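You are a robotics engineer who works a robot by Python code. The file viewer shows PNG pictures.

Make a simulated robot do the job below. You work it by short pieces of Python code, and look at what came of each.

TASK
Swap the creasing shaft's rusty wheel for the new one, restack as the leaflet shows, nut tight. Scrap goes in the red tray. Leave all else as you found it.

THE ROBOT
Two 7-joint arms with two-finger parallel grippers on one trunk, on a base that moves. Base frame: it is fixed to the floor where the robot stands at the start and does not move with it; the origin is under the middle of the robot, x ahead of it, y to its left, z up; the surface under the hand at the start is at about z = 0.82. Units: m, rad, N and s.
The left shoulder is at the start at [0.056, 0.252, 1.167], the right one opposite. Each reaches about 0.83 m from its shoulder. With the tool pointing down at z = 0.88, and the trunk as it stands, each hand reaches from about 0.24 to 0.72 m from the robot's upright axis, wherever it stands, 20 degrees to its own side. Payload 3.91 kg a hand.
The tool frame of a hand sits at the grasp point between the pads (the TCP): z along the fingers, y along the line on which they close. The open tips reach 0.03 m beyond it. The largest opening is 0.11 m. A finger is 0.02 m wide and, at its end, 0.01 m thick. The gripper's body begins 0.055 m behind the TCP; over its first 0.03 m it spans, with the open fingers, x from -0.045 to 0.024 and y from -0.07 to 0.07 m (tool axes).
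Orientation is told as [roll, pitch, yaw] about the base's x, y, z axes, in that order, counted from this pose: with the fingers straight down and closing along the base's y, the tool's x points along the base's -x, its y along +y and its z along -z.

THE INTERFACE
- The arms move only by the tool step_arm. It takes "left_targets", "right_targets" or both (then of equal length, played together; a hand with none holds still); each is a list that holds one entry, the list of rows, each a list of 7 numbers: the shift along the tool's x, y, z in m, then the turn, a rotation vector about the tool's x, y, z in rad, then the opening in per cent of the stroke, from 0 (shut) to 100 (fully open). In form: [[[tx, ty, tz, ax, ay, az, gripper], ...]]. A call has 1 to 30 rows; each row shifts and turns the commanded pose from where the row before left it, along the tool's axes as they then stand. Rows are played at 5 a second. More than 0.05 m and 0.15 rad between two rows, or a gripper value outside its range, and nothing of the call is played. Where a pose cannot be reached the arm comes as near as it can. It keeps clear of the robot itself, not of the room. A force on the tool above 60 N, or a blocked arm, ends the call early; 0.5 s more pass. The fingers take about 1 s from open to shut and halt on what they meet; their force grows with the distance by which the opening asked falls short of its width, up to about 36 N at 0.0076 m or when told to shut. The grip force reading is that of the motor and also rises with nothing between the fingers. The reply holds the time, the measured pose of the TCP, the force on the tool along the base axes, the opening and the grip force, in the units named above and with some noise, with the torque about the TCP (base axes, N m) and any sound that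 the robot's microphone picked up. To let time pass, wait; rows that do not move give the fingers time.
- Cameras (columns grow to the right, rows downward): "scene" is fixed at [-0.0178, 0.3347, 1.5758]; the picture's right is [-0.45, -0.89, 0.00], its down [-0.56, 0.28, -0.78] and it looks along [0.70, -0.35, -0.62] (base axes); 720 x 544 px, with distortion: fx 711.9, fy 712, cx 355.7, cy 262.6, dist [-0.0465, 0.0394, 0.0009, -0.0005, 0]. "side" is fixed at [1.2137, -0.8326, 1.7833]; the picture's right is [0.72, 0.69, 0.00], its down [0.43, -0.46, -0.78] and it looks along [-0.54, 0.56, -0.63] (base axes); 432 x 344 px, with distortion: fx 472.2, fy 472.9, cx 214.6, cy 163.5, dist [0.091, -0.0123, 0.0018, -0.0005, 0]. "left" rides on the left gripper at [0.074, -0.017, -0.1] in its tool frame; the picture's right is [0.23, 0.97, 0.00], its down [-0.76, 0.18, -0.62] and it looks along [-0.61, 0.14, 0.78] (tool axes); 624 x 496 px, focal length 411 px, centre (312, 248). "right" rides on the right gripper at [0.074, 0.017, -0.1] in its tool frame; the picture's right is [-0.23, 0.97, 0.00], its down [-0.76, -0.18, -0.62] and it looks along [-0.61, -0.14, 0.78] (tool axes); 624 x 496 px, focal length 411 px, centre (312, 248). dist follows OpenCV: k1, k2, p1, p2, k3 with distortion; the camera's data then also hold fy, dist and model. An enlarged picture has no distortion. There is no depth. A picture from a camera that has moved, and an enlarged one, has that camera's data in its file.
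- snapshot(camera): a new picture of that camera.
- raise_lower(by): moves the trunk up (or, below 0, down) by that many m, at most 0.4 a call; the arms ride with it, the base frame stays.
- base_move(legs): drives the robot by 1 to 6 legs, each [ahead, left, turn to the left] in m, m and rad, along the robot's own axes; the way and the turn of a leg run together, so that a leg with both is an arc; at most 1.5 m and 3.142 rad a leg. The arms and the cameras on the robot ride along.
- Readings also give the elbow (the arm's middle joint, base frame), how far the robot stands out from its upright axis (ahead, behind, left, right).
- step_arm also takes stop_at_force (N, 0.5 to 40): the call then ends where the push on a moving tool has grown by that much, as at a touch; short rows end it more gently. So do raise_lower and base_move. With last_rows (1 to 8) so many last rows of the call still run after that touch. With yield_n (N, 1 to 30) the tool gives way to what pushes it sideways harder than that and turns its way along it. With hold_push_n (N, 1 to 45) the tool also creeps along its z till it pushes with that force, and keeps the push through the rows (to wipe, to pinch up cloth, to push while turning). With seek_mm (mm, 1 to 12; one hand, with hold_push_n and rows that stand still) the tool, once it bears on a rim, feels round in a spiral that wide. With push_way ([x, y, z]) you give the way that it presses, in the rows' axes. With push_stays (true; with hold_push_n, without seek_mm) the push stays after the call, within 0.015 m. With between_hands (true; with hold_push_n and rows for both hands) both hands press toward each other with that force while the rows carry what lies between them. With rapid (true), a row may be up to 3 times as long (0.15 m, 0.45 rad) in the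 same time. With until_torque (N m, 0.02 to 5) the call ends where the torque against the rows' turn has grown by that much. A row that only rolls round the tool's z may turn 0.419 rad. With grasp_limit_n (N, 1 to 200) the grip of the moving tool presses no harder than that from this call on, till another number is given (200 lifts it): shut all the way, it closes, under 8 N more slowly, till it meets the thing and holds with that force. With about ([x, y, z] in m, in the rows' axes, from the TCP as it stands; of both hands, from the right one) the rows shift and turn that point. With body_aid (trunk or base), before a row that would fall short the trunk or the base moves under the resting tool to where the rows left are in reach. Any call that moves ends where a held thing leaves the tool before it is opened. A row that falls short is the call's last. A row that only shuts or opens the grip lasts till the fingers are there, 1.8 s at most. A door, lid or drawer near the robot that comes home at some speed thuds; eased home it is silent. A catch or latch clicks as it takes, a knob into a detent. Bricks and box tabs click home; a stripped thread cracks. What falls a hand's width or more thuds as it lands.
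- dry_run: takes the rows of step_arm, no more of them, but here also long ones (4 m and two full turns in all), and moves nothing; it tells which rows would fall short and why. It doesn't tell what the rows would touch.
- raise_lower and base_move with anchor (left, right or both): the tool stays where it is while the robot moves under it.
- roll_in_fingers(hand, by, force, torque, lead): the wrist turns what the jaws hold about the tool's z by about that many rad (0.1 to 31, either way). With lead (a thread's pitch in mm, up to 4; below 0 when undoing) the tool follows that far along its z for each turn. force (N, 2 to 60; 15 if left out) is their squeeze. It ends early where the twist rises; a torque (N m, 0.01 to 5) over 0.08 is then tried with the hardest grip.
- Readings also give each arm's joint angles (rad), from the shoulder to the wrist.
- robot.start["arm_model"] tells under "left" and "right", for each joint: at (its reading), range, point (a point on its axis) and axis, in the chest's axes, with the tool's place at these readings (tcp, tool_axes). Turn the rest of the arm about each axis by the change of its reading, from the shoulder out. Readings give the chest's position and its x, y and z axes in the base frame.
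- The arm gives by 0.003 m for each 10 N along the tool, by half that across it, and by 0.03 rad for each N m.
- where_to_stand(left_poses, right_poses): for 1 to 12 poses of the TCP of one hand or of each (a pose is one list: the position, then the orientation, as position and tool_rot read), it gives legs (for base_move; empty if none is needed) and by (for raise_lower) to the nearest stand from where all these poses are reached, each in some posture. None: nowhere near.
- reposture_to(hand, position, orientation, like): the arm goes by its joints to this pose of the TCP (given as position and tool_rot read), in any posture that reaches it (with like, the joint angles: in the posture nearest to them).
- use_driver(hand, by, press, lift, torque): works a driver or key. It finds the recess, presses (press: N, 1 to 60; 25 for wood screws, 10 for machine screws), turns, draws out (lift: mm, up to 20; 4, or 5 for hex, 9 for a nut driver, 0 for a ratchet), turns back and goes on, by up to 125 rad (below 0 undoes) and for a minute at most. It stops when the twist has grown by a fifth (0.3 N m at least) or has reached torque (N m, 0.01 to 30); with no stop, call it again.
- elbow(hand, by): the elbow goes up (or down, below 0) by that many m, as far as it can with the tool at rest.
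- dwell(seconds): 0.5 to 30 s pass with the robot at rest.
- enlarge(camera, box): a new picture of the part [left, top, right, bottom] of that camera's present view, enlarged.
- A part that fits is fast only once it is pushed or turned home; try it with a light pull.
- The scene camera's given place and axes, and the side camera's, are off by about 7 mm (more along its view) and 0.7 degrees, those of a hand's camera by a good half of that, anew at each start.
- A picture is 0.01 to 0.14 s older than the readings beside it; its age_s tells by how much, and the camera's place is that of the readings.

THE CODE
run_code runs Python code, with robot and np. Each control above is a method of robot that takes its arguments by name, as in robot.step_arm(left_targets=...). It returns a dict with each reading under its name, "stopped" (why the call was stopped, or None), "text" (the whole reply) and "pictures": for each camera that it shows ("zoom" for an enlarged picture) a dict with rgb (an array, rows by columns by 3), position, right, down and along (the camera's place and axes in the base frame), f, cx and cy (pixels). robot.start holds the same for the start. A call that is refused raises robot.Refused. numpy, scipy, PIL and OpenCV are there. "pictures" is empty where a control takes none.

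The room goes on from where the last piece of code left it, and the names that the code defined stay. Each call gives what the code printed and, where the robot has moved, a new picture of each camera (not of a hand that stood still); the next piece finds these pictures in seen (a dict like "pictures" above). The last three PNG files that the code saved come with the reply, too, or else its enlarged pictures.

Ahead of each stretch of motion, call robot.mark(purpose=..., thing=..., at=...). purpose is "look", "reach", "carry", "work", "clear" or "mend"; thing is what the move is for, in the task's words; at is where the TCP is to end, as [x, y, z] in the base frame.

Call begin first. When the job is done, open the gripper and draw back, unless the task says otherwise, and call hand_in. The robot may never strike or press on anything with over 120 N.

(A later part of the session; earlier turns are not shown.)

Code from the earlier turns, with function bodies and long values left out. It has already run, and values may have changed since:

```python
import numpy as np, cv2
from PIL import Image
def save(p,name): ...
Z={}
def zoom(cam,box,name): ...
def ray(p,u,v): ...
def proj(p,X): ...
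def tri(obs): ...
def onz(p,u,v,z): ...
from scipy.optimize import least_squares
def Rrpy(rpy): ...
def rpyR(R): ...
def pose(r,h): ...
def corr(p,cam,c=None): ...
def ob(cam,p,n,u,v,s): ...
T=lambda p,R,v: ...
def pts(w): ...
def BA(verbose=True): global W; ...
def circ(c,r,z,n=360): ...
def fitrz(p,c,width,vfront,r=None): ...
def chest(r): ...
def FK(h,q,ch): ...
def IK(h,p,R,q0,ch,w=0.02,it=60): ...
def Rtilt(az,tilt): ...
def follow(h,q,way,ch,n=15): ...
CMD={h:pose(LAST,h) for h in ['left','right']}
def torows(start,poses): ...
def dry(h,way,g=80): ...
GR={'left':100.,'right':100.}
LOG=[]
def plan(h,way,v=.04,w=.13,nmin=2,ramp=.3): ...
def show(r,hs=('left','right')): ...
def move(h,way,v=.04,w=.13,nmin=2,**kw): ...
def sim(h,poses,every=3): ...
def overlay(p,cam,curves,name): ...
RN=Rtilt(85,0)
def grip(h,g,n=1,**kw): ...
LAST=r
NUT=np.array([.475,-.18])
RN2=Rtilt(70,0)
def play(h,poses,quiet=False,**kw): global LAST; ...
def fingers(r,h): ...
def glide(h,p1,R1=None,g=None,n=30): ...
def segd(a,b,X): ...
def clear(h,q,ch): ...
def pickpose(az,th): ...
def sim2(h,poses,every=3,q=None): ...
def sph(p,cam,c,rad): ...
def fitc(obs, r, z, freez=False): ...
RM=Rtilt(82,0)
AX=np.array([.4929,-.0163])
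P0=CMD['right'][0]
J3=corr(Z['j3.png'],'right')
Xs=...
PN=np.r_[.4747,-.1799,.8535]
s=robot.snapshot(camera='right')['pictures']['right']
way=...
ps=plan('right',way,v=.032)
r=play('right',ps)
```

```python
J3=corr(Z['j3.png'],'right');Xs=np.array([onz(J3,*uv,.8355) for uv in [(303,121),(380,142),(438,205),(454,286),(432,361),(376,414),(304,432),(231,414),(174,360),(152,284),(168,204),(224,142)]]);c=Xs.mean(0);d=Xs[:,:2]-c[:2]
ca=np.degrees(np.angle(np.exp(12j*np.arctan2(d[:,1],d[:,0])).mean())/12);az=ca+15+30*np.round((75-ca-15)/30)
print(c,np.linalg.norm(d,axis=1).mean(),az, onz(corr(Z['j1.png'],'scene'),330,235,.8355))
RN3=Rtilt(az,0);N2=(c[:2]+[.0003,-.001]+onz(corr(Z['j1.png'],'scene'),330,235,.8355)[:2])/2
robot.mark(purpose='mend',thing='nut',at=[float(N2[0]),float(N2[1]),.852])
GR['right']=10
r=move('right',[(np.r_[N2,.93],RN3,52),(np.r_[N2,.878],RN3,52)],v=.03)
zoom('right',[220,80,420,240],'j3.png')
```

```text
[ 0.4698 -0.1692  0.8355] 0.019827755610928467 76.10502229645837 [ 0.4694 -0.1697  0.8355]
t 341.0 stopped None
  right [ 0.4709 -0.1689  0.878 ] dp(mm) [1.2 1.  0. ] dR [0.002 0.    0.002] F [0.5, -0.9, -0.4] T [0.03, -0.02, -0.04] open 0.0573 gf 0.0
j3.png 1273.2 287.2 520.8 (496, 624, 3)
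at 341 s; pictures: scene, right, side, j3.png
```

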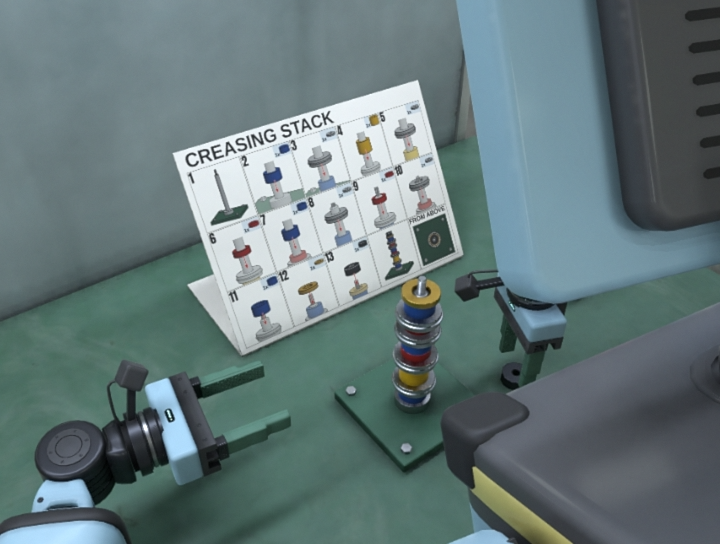

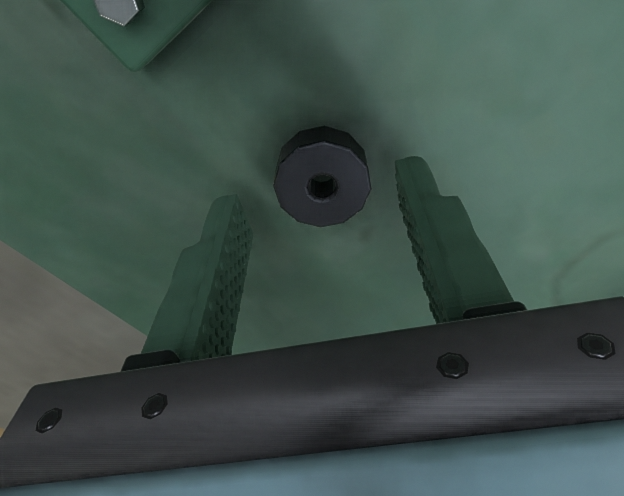

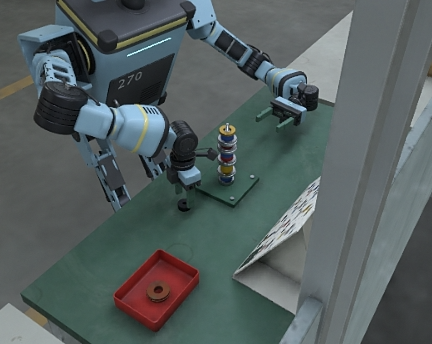

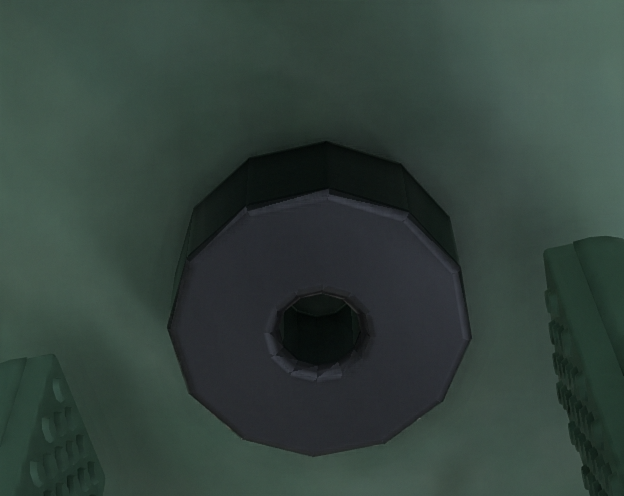

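```python
J3=corr(Z['j3.png'],'right');Xs=np.array([onz(J3,*uv,.8355) for uv in [(327,190),(407,210),(460,266),(471,338),(444,401),(386,443),(314,457),(244,440),(189,394),(168,328),(187,260),(245,208)]]);c=Xs.mean(0);print(c)
CMD['right']=(pose(LAST,'right')[0],CMD['right'][1])
PN=np.r_[c[:2]+[.0003,-.001],.8525]
r=move('right',[(PN,RN3,43)],v=.01)
r=play('right',[(PN,RN3,g) for g in(37,0,0,0,0,0)],grasp_limit_n=200);RNU=r
robot.mark(purpose='carry',thing='nut',at=[.493,-.016,1.067])
way=[(PN+[0,-.002,.11],RN3,0),([.476,-.145,1.07],Rtilt(79,0),0),([.488,-.06,1.1],Rtilt(83,0),0),([.4928,-.0165,1.09],RN,0)]
ps=plan('right',way,v=.018)
r=play('right',ps)
zoom('scene',[360,240,480,330],'j1.png');zoom('side',[192,102,264,159],'j2.png');zoom('right',[220,100,420,280],'j3.png')
```

```text
[ 0.4707 -0.1701  0.8355]
t 342.8 stopped None
  right [ 0.4709 -0.1723  0.8522] dp(mm) [-0.1 -1.2 -0.3] dR [0.002 0.    0.002] F [0.2, 0.6, 0.3] T [0.01, 0.01, 0.0] open 0.0473 gf 0.0
t 344.6 stopped None
  right [ 0.4708 -0.1716  0.8537] dp(mm) [-0.2 -0.5  1.2] dR [0.003 0.002 0.002] F [0.2, 0.1, -0.1] T [0.01, 0.03, 0.01] open 0.0381 gf 35.8
t 349.8 stopped None
  right [ 0.4918 -0.0177  1.0907] dp(mm) [-1.  -1.2  0.7] dR [ 0.009  0.002 -0.003] F [0.6, 0.5, -1.9] T [-0.05, 0.01, 0.0] open 0.0381 gf 35.5
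j1.png 4264.1 -26.0 138.8 (546, 720, 3)
j2.png 2836.7 135.6 369.0 (343, 432, 3)
j3.png 1131.7 290.0 407.8 (496, 624, 3)
at 350 s; pictures: scene, right, left, side, j1.png, j2.png, j3.png
```

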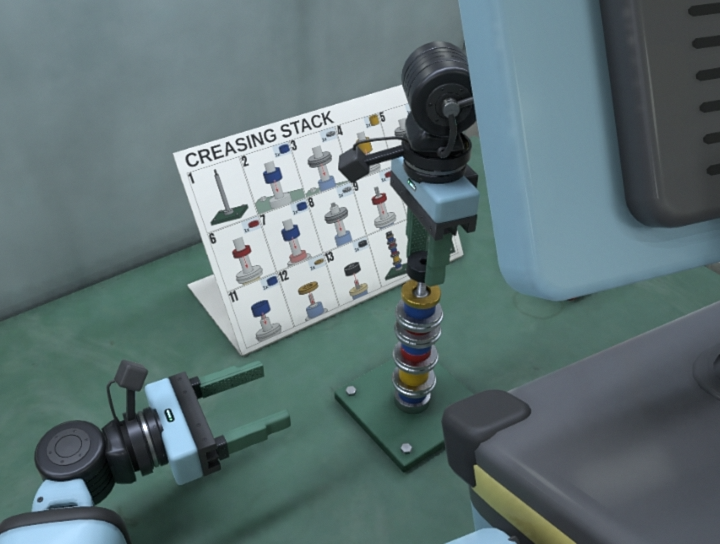

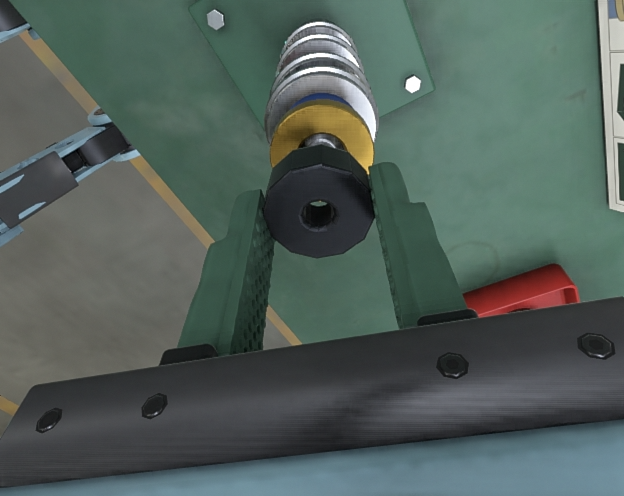

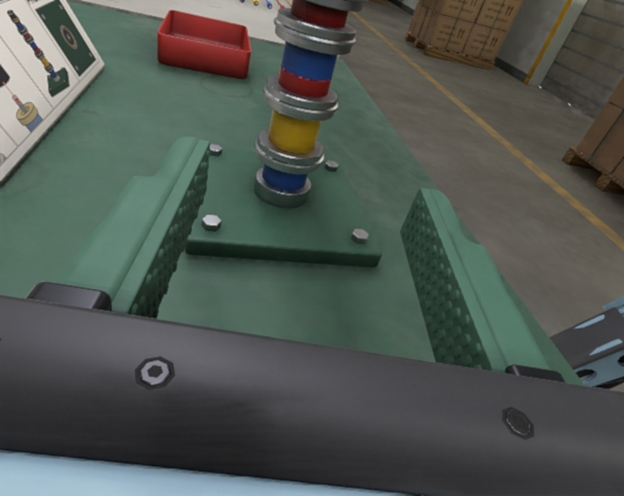

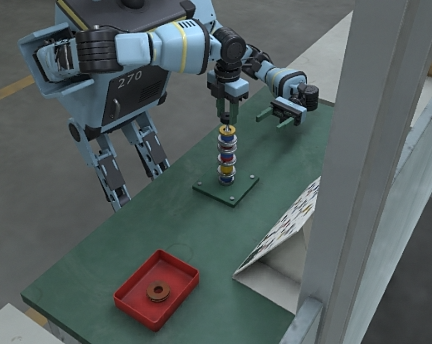

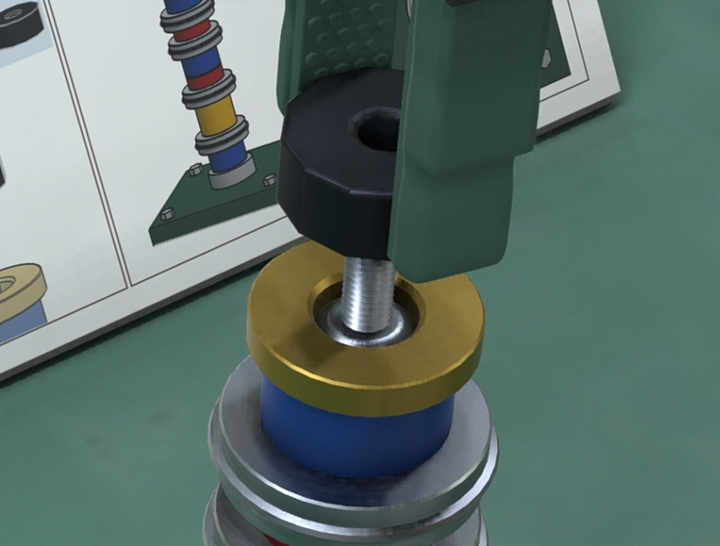

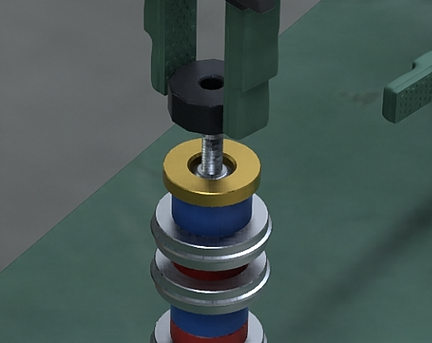

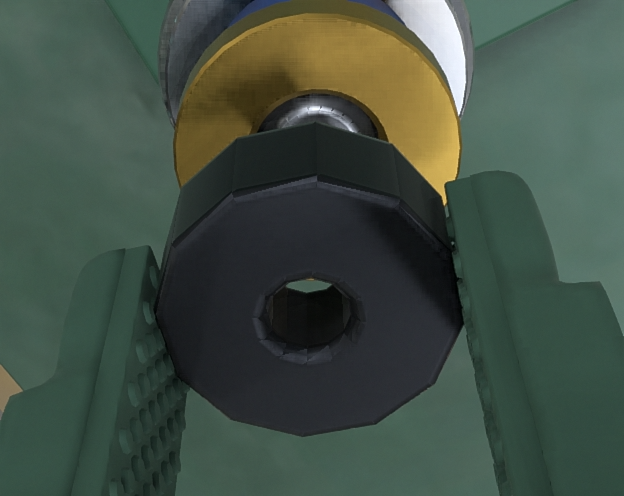

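```python
J1,J2,J3=corr(Z['j1.png'],'scene'),corr(Z['j2.png'],'side'),corr(Z['j3.png'],'right')
print(tri([(J1,381,129),(J2,211,82)]))
zt=1.0907-.0182
Xs=np.array([onz(J3,*uv,zt) for uv in [(317,177),(399,197),(454,251),(465,320),(438,380),(378,423),(304,436),(233,420),(178,374),(155,313),(173,245),(232,193)]]);print(Xs.mean(0),np.linalg.norm(Xs-Xs.mean(0),axis=1).mean())
# washer top outline seen by the same camera
ob_=np.array([onz(J3,*uv,1.028) for uv in [(175,140),(199,68),(250,28),(320,14),(390,31),(441,81),(461,150)]])
f=least_squares(lambda x:np.linalg.norm(ob_[:,:2]-x[:2],axis=1)-x[2],[.49,-.016,.023]);print('washer',f.x)
print('left edges', proj(J1,circ(AX,.0198,zt))[:,0].min(), proj(J2,circ(AX,.0198,zt))[:,0].min(), proj(J1,np.r_[AX,zt]),proj(J2,np.r_[AX,zt]))
```

```text
(array([ 0.4916, -0.0159,  1.0718]), [0.4, 0.4])
[ 0.4918 -0.0152  1.0725] 0.019768765677184517
washer [ 0.4934 -0.015   0.0226]
left edges 275.29671753706356 169.86595485571075 [[381.8619 122.3401]] [[213.3427  81.957 ]]
at 350 s; pictures: none, as the robot has not moved
```

```python
p,R=pose(LAST,'right');CMD['right']=(p,R)
q=p+[.0014,0,0]
r=move('right',[([q[0],q[1],1.084],RN,0),([q[0],q[1],1.064],RN,0)],v=.0018,stop_at_force=5)
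zoom('scene',[360,260,480,350],'j1.png');zoom('right',[220,100,420,280],'j3.png')
```

```text
stopped in row 17 (right hand): the force on the tool changed by as much as was asked; the commanded pose now lies on the row's line, as far along as the tool got
t 353.7 stopped stopped in row 17 (right hand): the force on the tool changed by as much as was asked; the commanded pose now lies on the row's line, as far along as the tool got
  right [ 0.4946 -0.0175  1.0684] dp(mm) [1.4 0.2 0. ] dR [-0.    -0.001  0.008] F [-0.2, 3.0, -0.7] T [0.02, 0.04, -0.03] open 0.0381 gf 36.2
j1.png 4261.1 -25.9 18.9 (546, 720, 3)
j3.png 1131.7 290.0 407.8 (496, 624, 3)
at 354 s; pictures: scene, right, side, j1.png, j3.png
```

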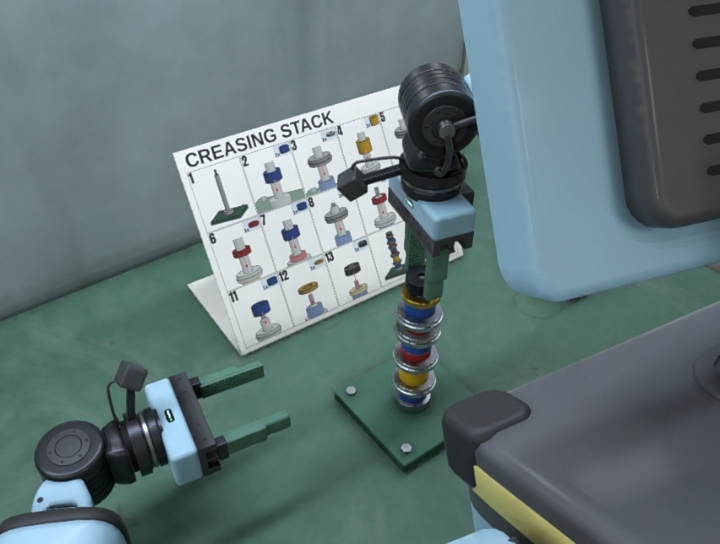

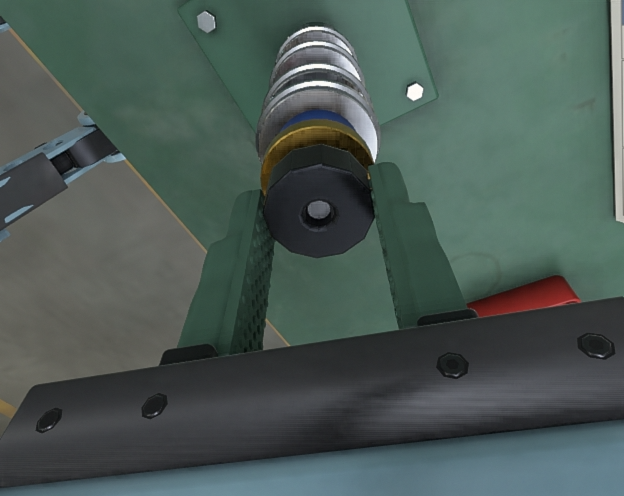

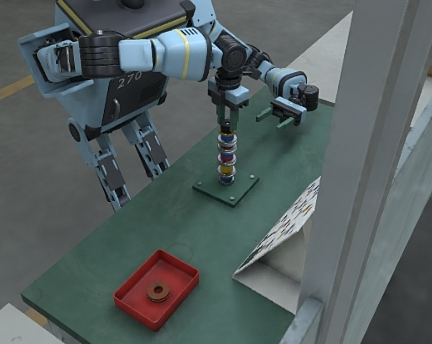

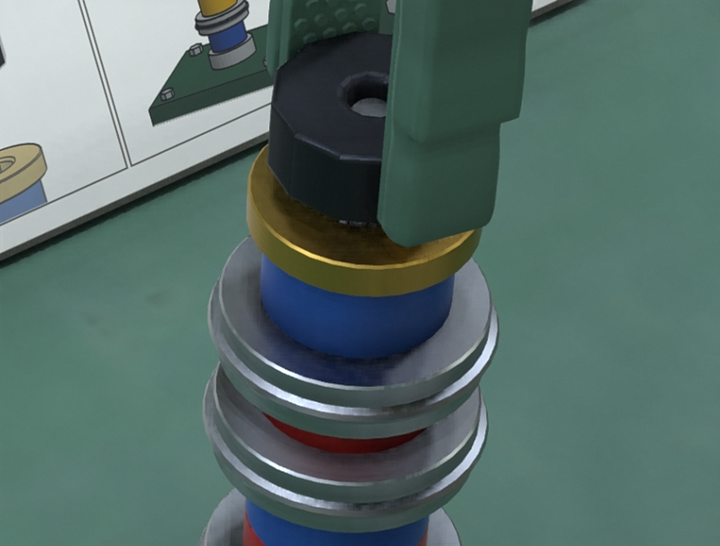

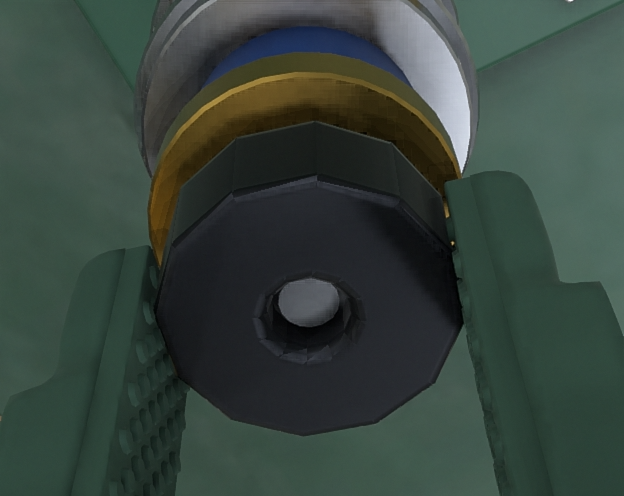

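```python
robot.mark(purpose='work',thing='nut',at=[.4935,-.0165,1.062])
P0=CMD['right'][0]
r=play('right',[(P0+[-.0003,.0006,-.0006],RN,0)]*2)
r=robot.roll_in_fingers(hand='right',by=30,force=20,torque=1.0,lead=1.5);LAST=r;print(r['text'])
zoom('scene',[360,260,480,350],'j1.png');zoom('right',[220,100,420,280],'j3.png')
```

```text
t 354.1 stopped None
  right [ 0.4946 -0.0175  1.0684] dp(mm) [ 1.7 -0.4  0.6] dR [-0.    -0.001  0.008] F [0.9, 1.3, 0.9] T [-0.06, 0.03, -0.02] open 0.0381 gf 36.2
time: 415.0
left_position: [0.4909, 0.2012, 0.9503]
left_tool_rot: [-2.833, 1.564, -1.263]
left_ft_force: [0.5, 0.1, -0.4]
left_mean force: [-0.14, -0.05, 0.02]
left_torque: [0.0, -0.02, 0.03]
left_opening: 0.0703
left_finger_force: 0.0
left_joint angles: [0.869, 0.733, -0.459, 1.538, 2.374, -1.26, 1.665]
left_elbow: [0.1927, 0.4649, 0.9391]
right_position: [0.4932, -0.0156, 1.0639]
right_tool_rot: [0.003, 0.008, 1.424]
right_ft_force: [-0.3, -0.5, 0.3]
right_mean force: [-0.02, -0.37, -0.04]
right_torque: [0.03, 0.03, 0.02]
right_opening: 0.0585
right_finger_force: 0.1
right_joint angles: [2.225, 0.237, -1.593, 1.522, -1.351, 1.62, 3.004]
right_elbow: [0.3803, -0.2986, 1.2342]
trunk travel left (down, up): [-0.424, 0.09]
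robot x, y, heading: [0.003, -0.0032, 0.001]
stands out: [0.553, 0.281, 0.542, 0.362]
chest position: [0.0398, -0.0004, 1.1681]
chest axes: [[0.9103, 0.0, -0.4139], [0.0, 1.0, 0.0], [0.4139, 0.0, 0.9103]]
fingers rolled: 19.024
strokes: 7
j1.png 4261.1 -25.9 18.9 (546, 720, 3)
j3.png 1131.7 290.0 407.8 (496, 624, 3)
at 415 s; pictures: scene, right, side, j1.png, j3.png
```

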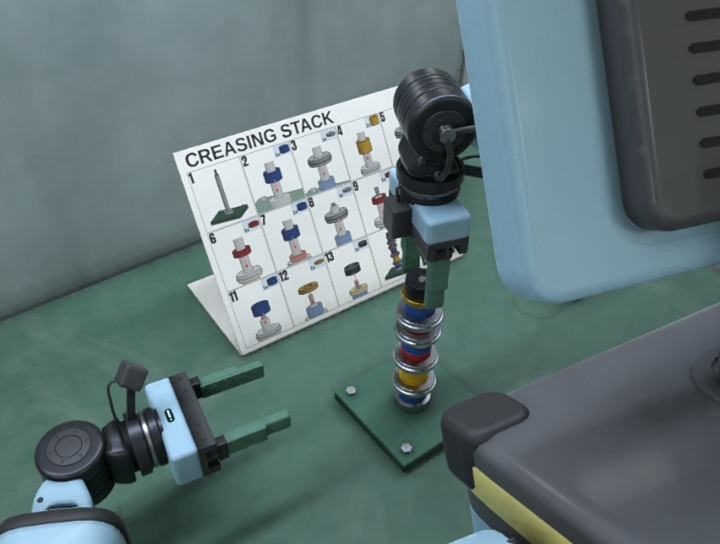

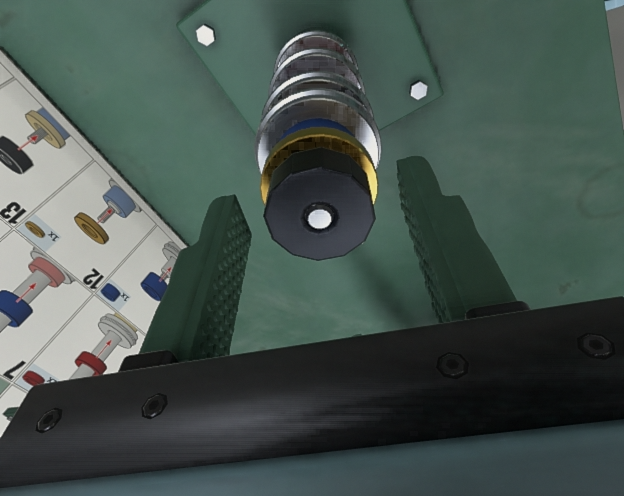

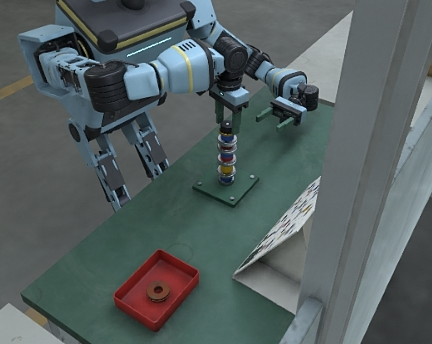

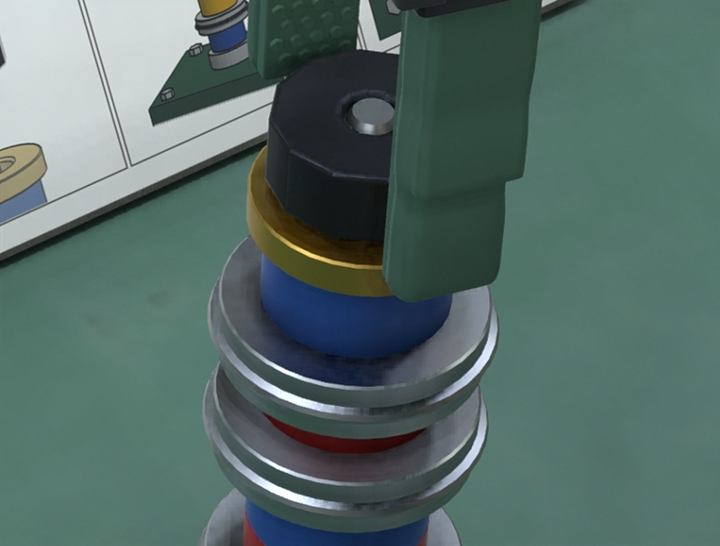

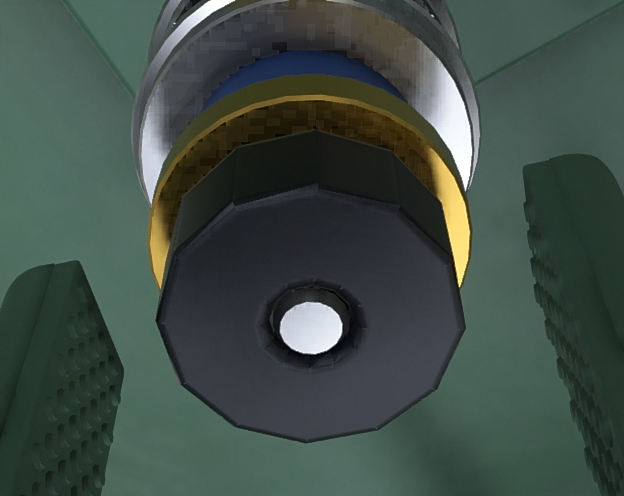

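```python
r=robot.roll_in_fingers(hand='right',by=12,force=20,torque=1.0,lead=1.5);LAST=r;print(r['text'])
zoom('scene',[360,260,480,350],'j1.png');zoom('right',[220,100,420,280],'j3.png')
```

```text
time: 460.8
left_position: [0.4909, 0.2012, 0.9503]
left_tool_rot: [-2.821, 1.563, -1.251]
left_ft_force: [-0.2, -0.3, -0.2]
left_mean force: [0.27, 0.01, -0.04]
left_torque: [0.05, -0.03, 0.0]
left_opening: 0.0703
left_finger_force: 0.0
left_joint angles: [0.869, 0.733, -0.459, 1.538, 2.374, -1.26, 1.665]
left_elbow: [0.1927, 0.4649, 0.9391]
right_position: [0.4938, -0.0163, 1.0621]
right_tool_rot: [0.003, 0.008, 2.778]
right_ft_force: [0.7, 0.7, 0.4]
right_mean force: [0.03, -0.04, -0.03]
right_torque: [-0.01, -0.02, -0.01]
right_opening: 0.0586
right_finger_force: 0.0
right_joint angles: [2.07, 0.229, -1.391, 1.531, -1.515, 1.775, 1.677]
right_elbow: [0.3862, -0.3016, 1.1888]
trunk travel left (down, up): [-0.422, 0.092]
robot x, y, heading: [0.003, -0.0032, 0.001]
stands out: [0.582, 0.281, 0.542, 0.365]
chest position: [0.0398, -0.0004, 1.1681]
chest axes: [[0.9103, 0.0, -0.4139], [0.0, 1.0, 0.0], [0.4139, 0.0, 0.9103]]
fingers rolled: 7.505
strokes: 5
stopped: it turns too hard, or the strokes slip, at about 0.92 N m
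j1.png 4261.1 -25.9 18.9 (546, 720, 3)
j3.png 1131.7 290.0 407.8 (496, 624, 3)
at 461 s; pictures: scene, right, side, j1.png, j3.png
```

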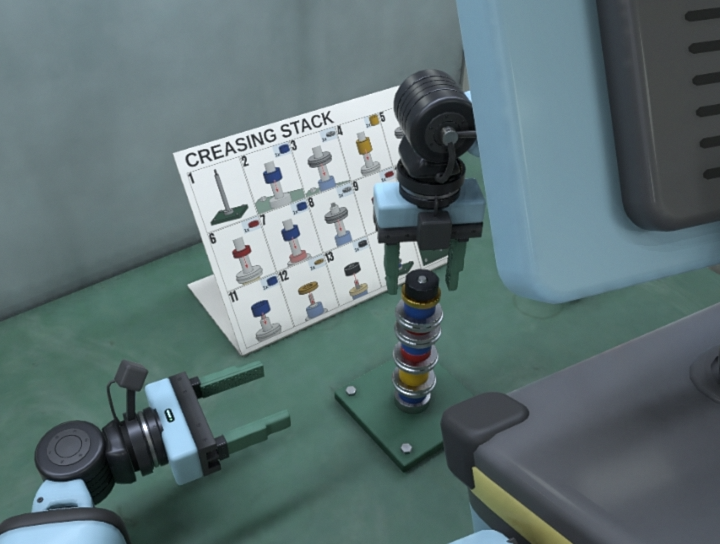

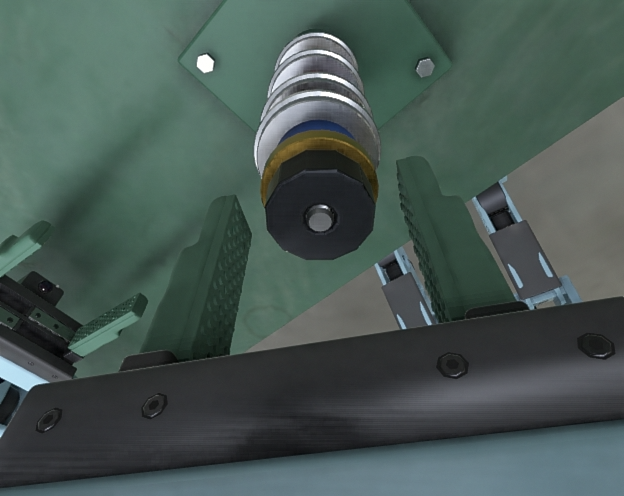

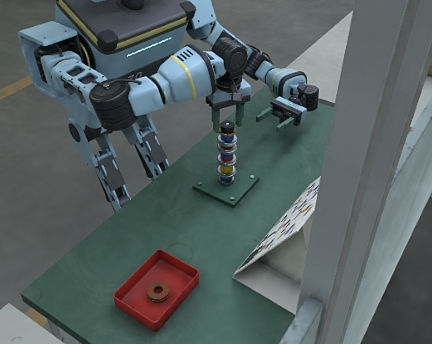

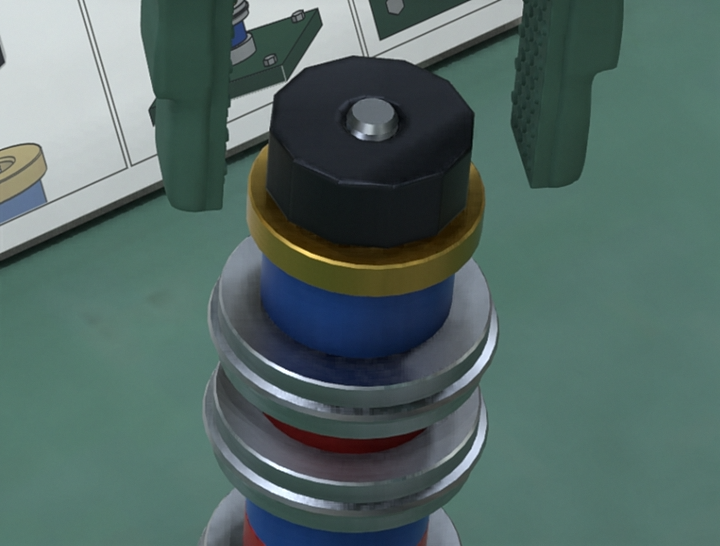

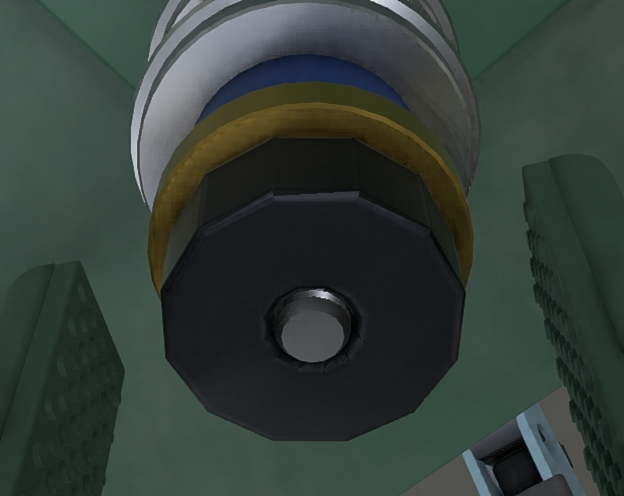

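```python
CMD['right']=pose(LAST,'right');GR['right']=53;P0,Ra=CMD['right']
robot.mark(purpose='clear',thing='nut',at=[.46,-.19,1.15])
way=[(P0+[0,0,.055],Ra,70),([.46,-.19,1.15],Ra,100)]
ps=plan('right',way,v=.03);sim('right',ps,3)
print(robot.dry_run(right_targets=[torows(CMD['right'],ps)])['text'])
r=play('right',ps);print(r['text'])
zoom('scene',[350,250,490,430],'z1n.png');zoom('side',[90,110,310,340],'z2n.png')
a=np.hstack([np.array(Image.open('z1.png'))[:,230:480],Z['z1n.png']['rgb'][:,230:480],np.array(Image.open('c1.png'))[:,130:380]]);Image.fromarray(a).save('cmp.png')
```

```text
0 [ 0.494 -0.016  1.067] q [ 2.08  0.23 -1.39  1.53 -1.51  1.78  1.68] e0.000 elb [ 0.39 -0.3   1.19] wr [ 0.49 -0.02  1.26] tipz 1.036 tip-shaft 0.040
3 [ 0.493 -0.022  1.127] q [ 2.18  0.22 -1.34  1.47 -1.42  1.86  1.65] e0.000 elb [ 0.38 -0.3   1.23] wr [ 0.49 -0.02  1.32] tipz 1.097 tip-shaft 0.047
6 [ 0.478 -0.098  1.146] q [ 2.21  0.43 -1.31  1.64 -1.35  1.9   1.64] e0.000 elb [ 0.36 -0.37  1.23] wr [ 0.48 -0.1   1.34] tipz 1.116 tip-shaft 0.021
9 [ 0.463 -0.173  1.15 ] q [ 2.21  0.64 -1.3   1.78 -1.32  1.92  1.57] e0.000 elb [ 0.33 -0.43  1.23] wr [ 0.46 -0.17  1.34] tipz 1.120 tip-shaft 0.094
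11 [ 0.46 -0.19  1.15] q [ 2.21  0.69 -1.29  1.81 -1.31  1.93  1.55] e0.000 elb [ 0.32 -0.44  1.23] wr [ 0.46 -0.19  1.34] tipz 1.120 tip-shaft 0.111
every row is in reach
t 463.6 stopped None
  right [ 0.4608 -0.1899  1.1499] dp(mm) [ 0.8  0.1 -0.1] dR [0.    0.001 0.002] F [0.3, -0.5, 0.2] T [0.05, 0.01, 0.01] open 0.1081 gf 0.1
time: 463.6
left_position: [0.4909, 0.2011, 0.9503]
left_tool_rot: [-2.828, 1.564, -1.259]
left_ft_force: [0.7, 0.2, -0.4]
left_torque: [-0.01, 0.03, -0.02]
left_opening: 0.0703
left_finger_force: 0.1
left_joint angles: [0.871, 0.733, -0.457, 1.539, 2.372, -1.26, 1.667]
left_elbow: [0.1927, 0.4649, 0.9391]
right_position: [0.4608, -0.1899, 1.1499]
right_tool_rot: [0.003, 0.007, 2.78]
right_ft_force: [0.3, -0.5, 0.2]
right_torque: [0.05, 0.01, 0.01]
right_opening: 0.1081
right_finger_force: 0.1
right_joint angles: [2.356, 0.716, -1.484, 1.805, -1.234, 1.815, 1.504]
right_elbow: [0.3102, -0.4481, 1.2567]
right joints allow a turn about the tool's z of: [1.571, -4.538]
trunk travel left (down, up): [-0.422, 0.092]
robot x, y, heading: [0.003, -0.0032, 0.001]
stands out: [0.548, 0.282, 0.542, 0.515]
chest position: [0.0399, -0.0004, 1.1676]
chest axes: [[0.9099, 0.0, -0.4149], [0.0, 1.0, 0.0], [0.4149, 0.0, 0.9099]]
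z1n.png 2154.9 164.4 38.1 (546, 720, 3)
z2n.png 713.1 237.6 80.5 (343, 432, 3)
at 464 s; pictures: scene, right, side, z1n.png, z2n.png, cmp.png
```

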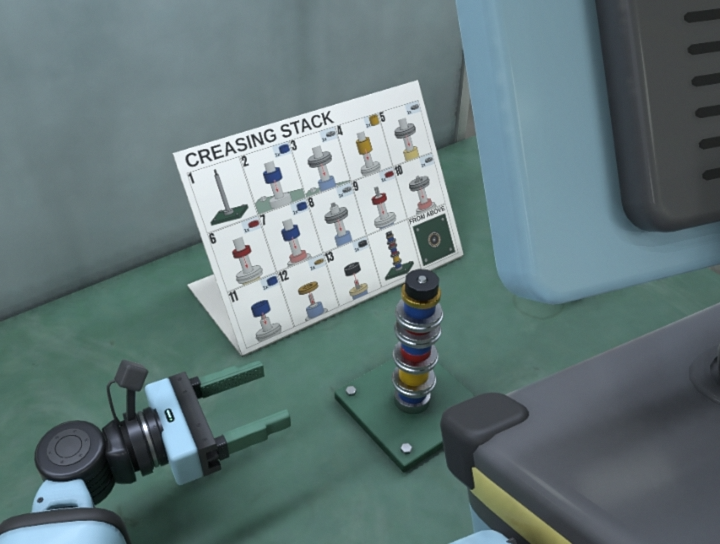

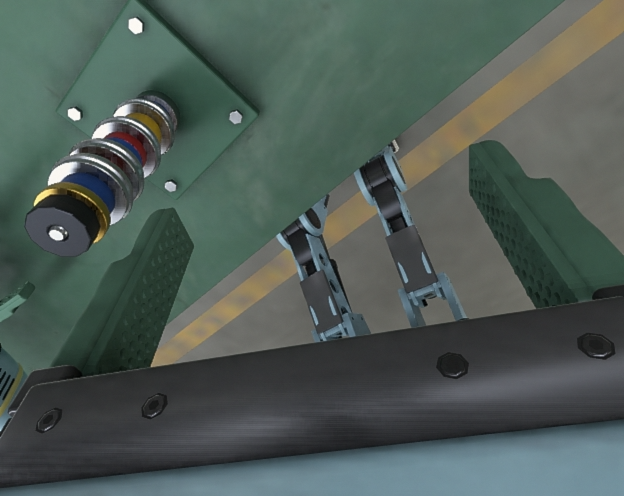

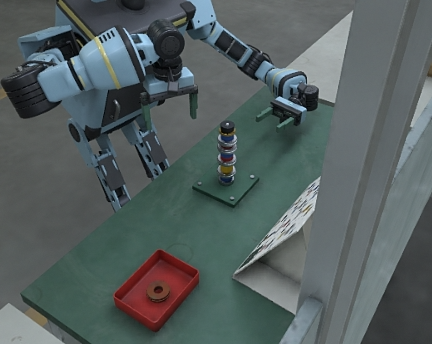

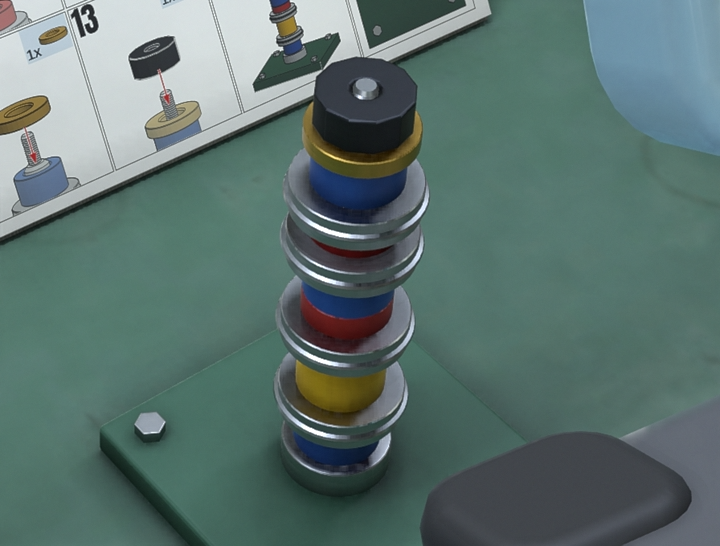

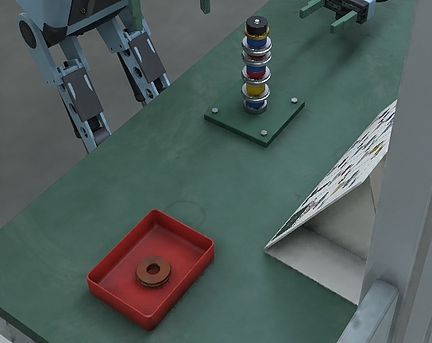

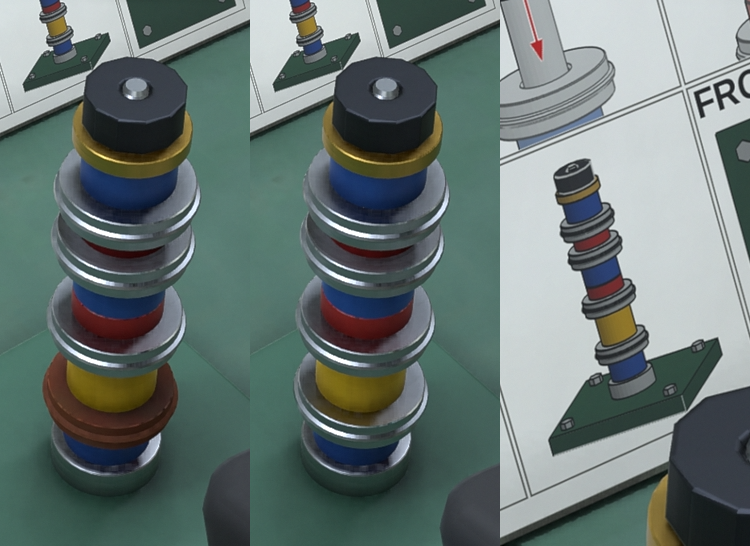

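Request:
hand_in()

```text
Handed in.
```

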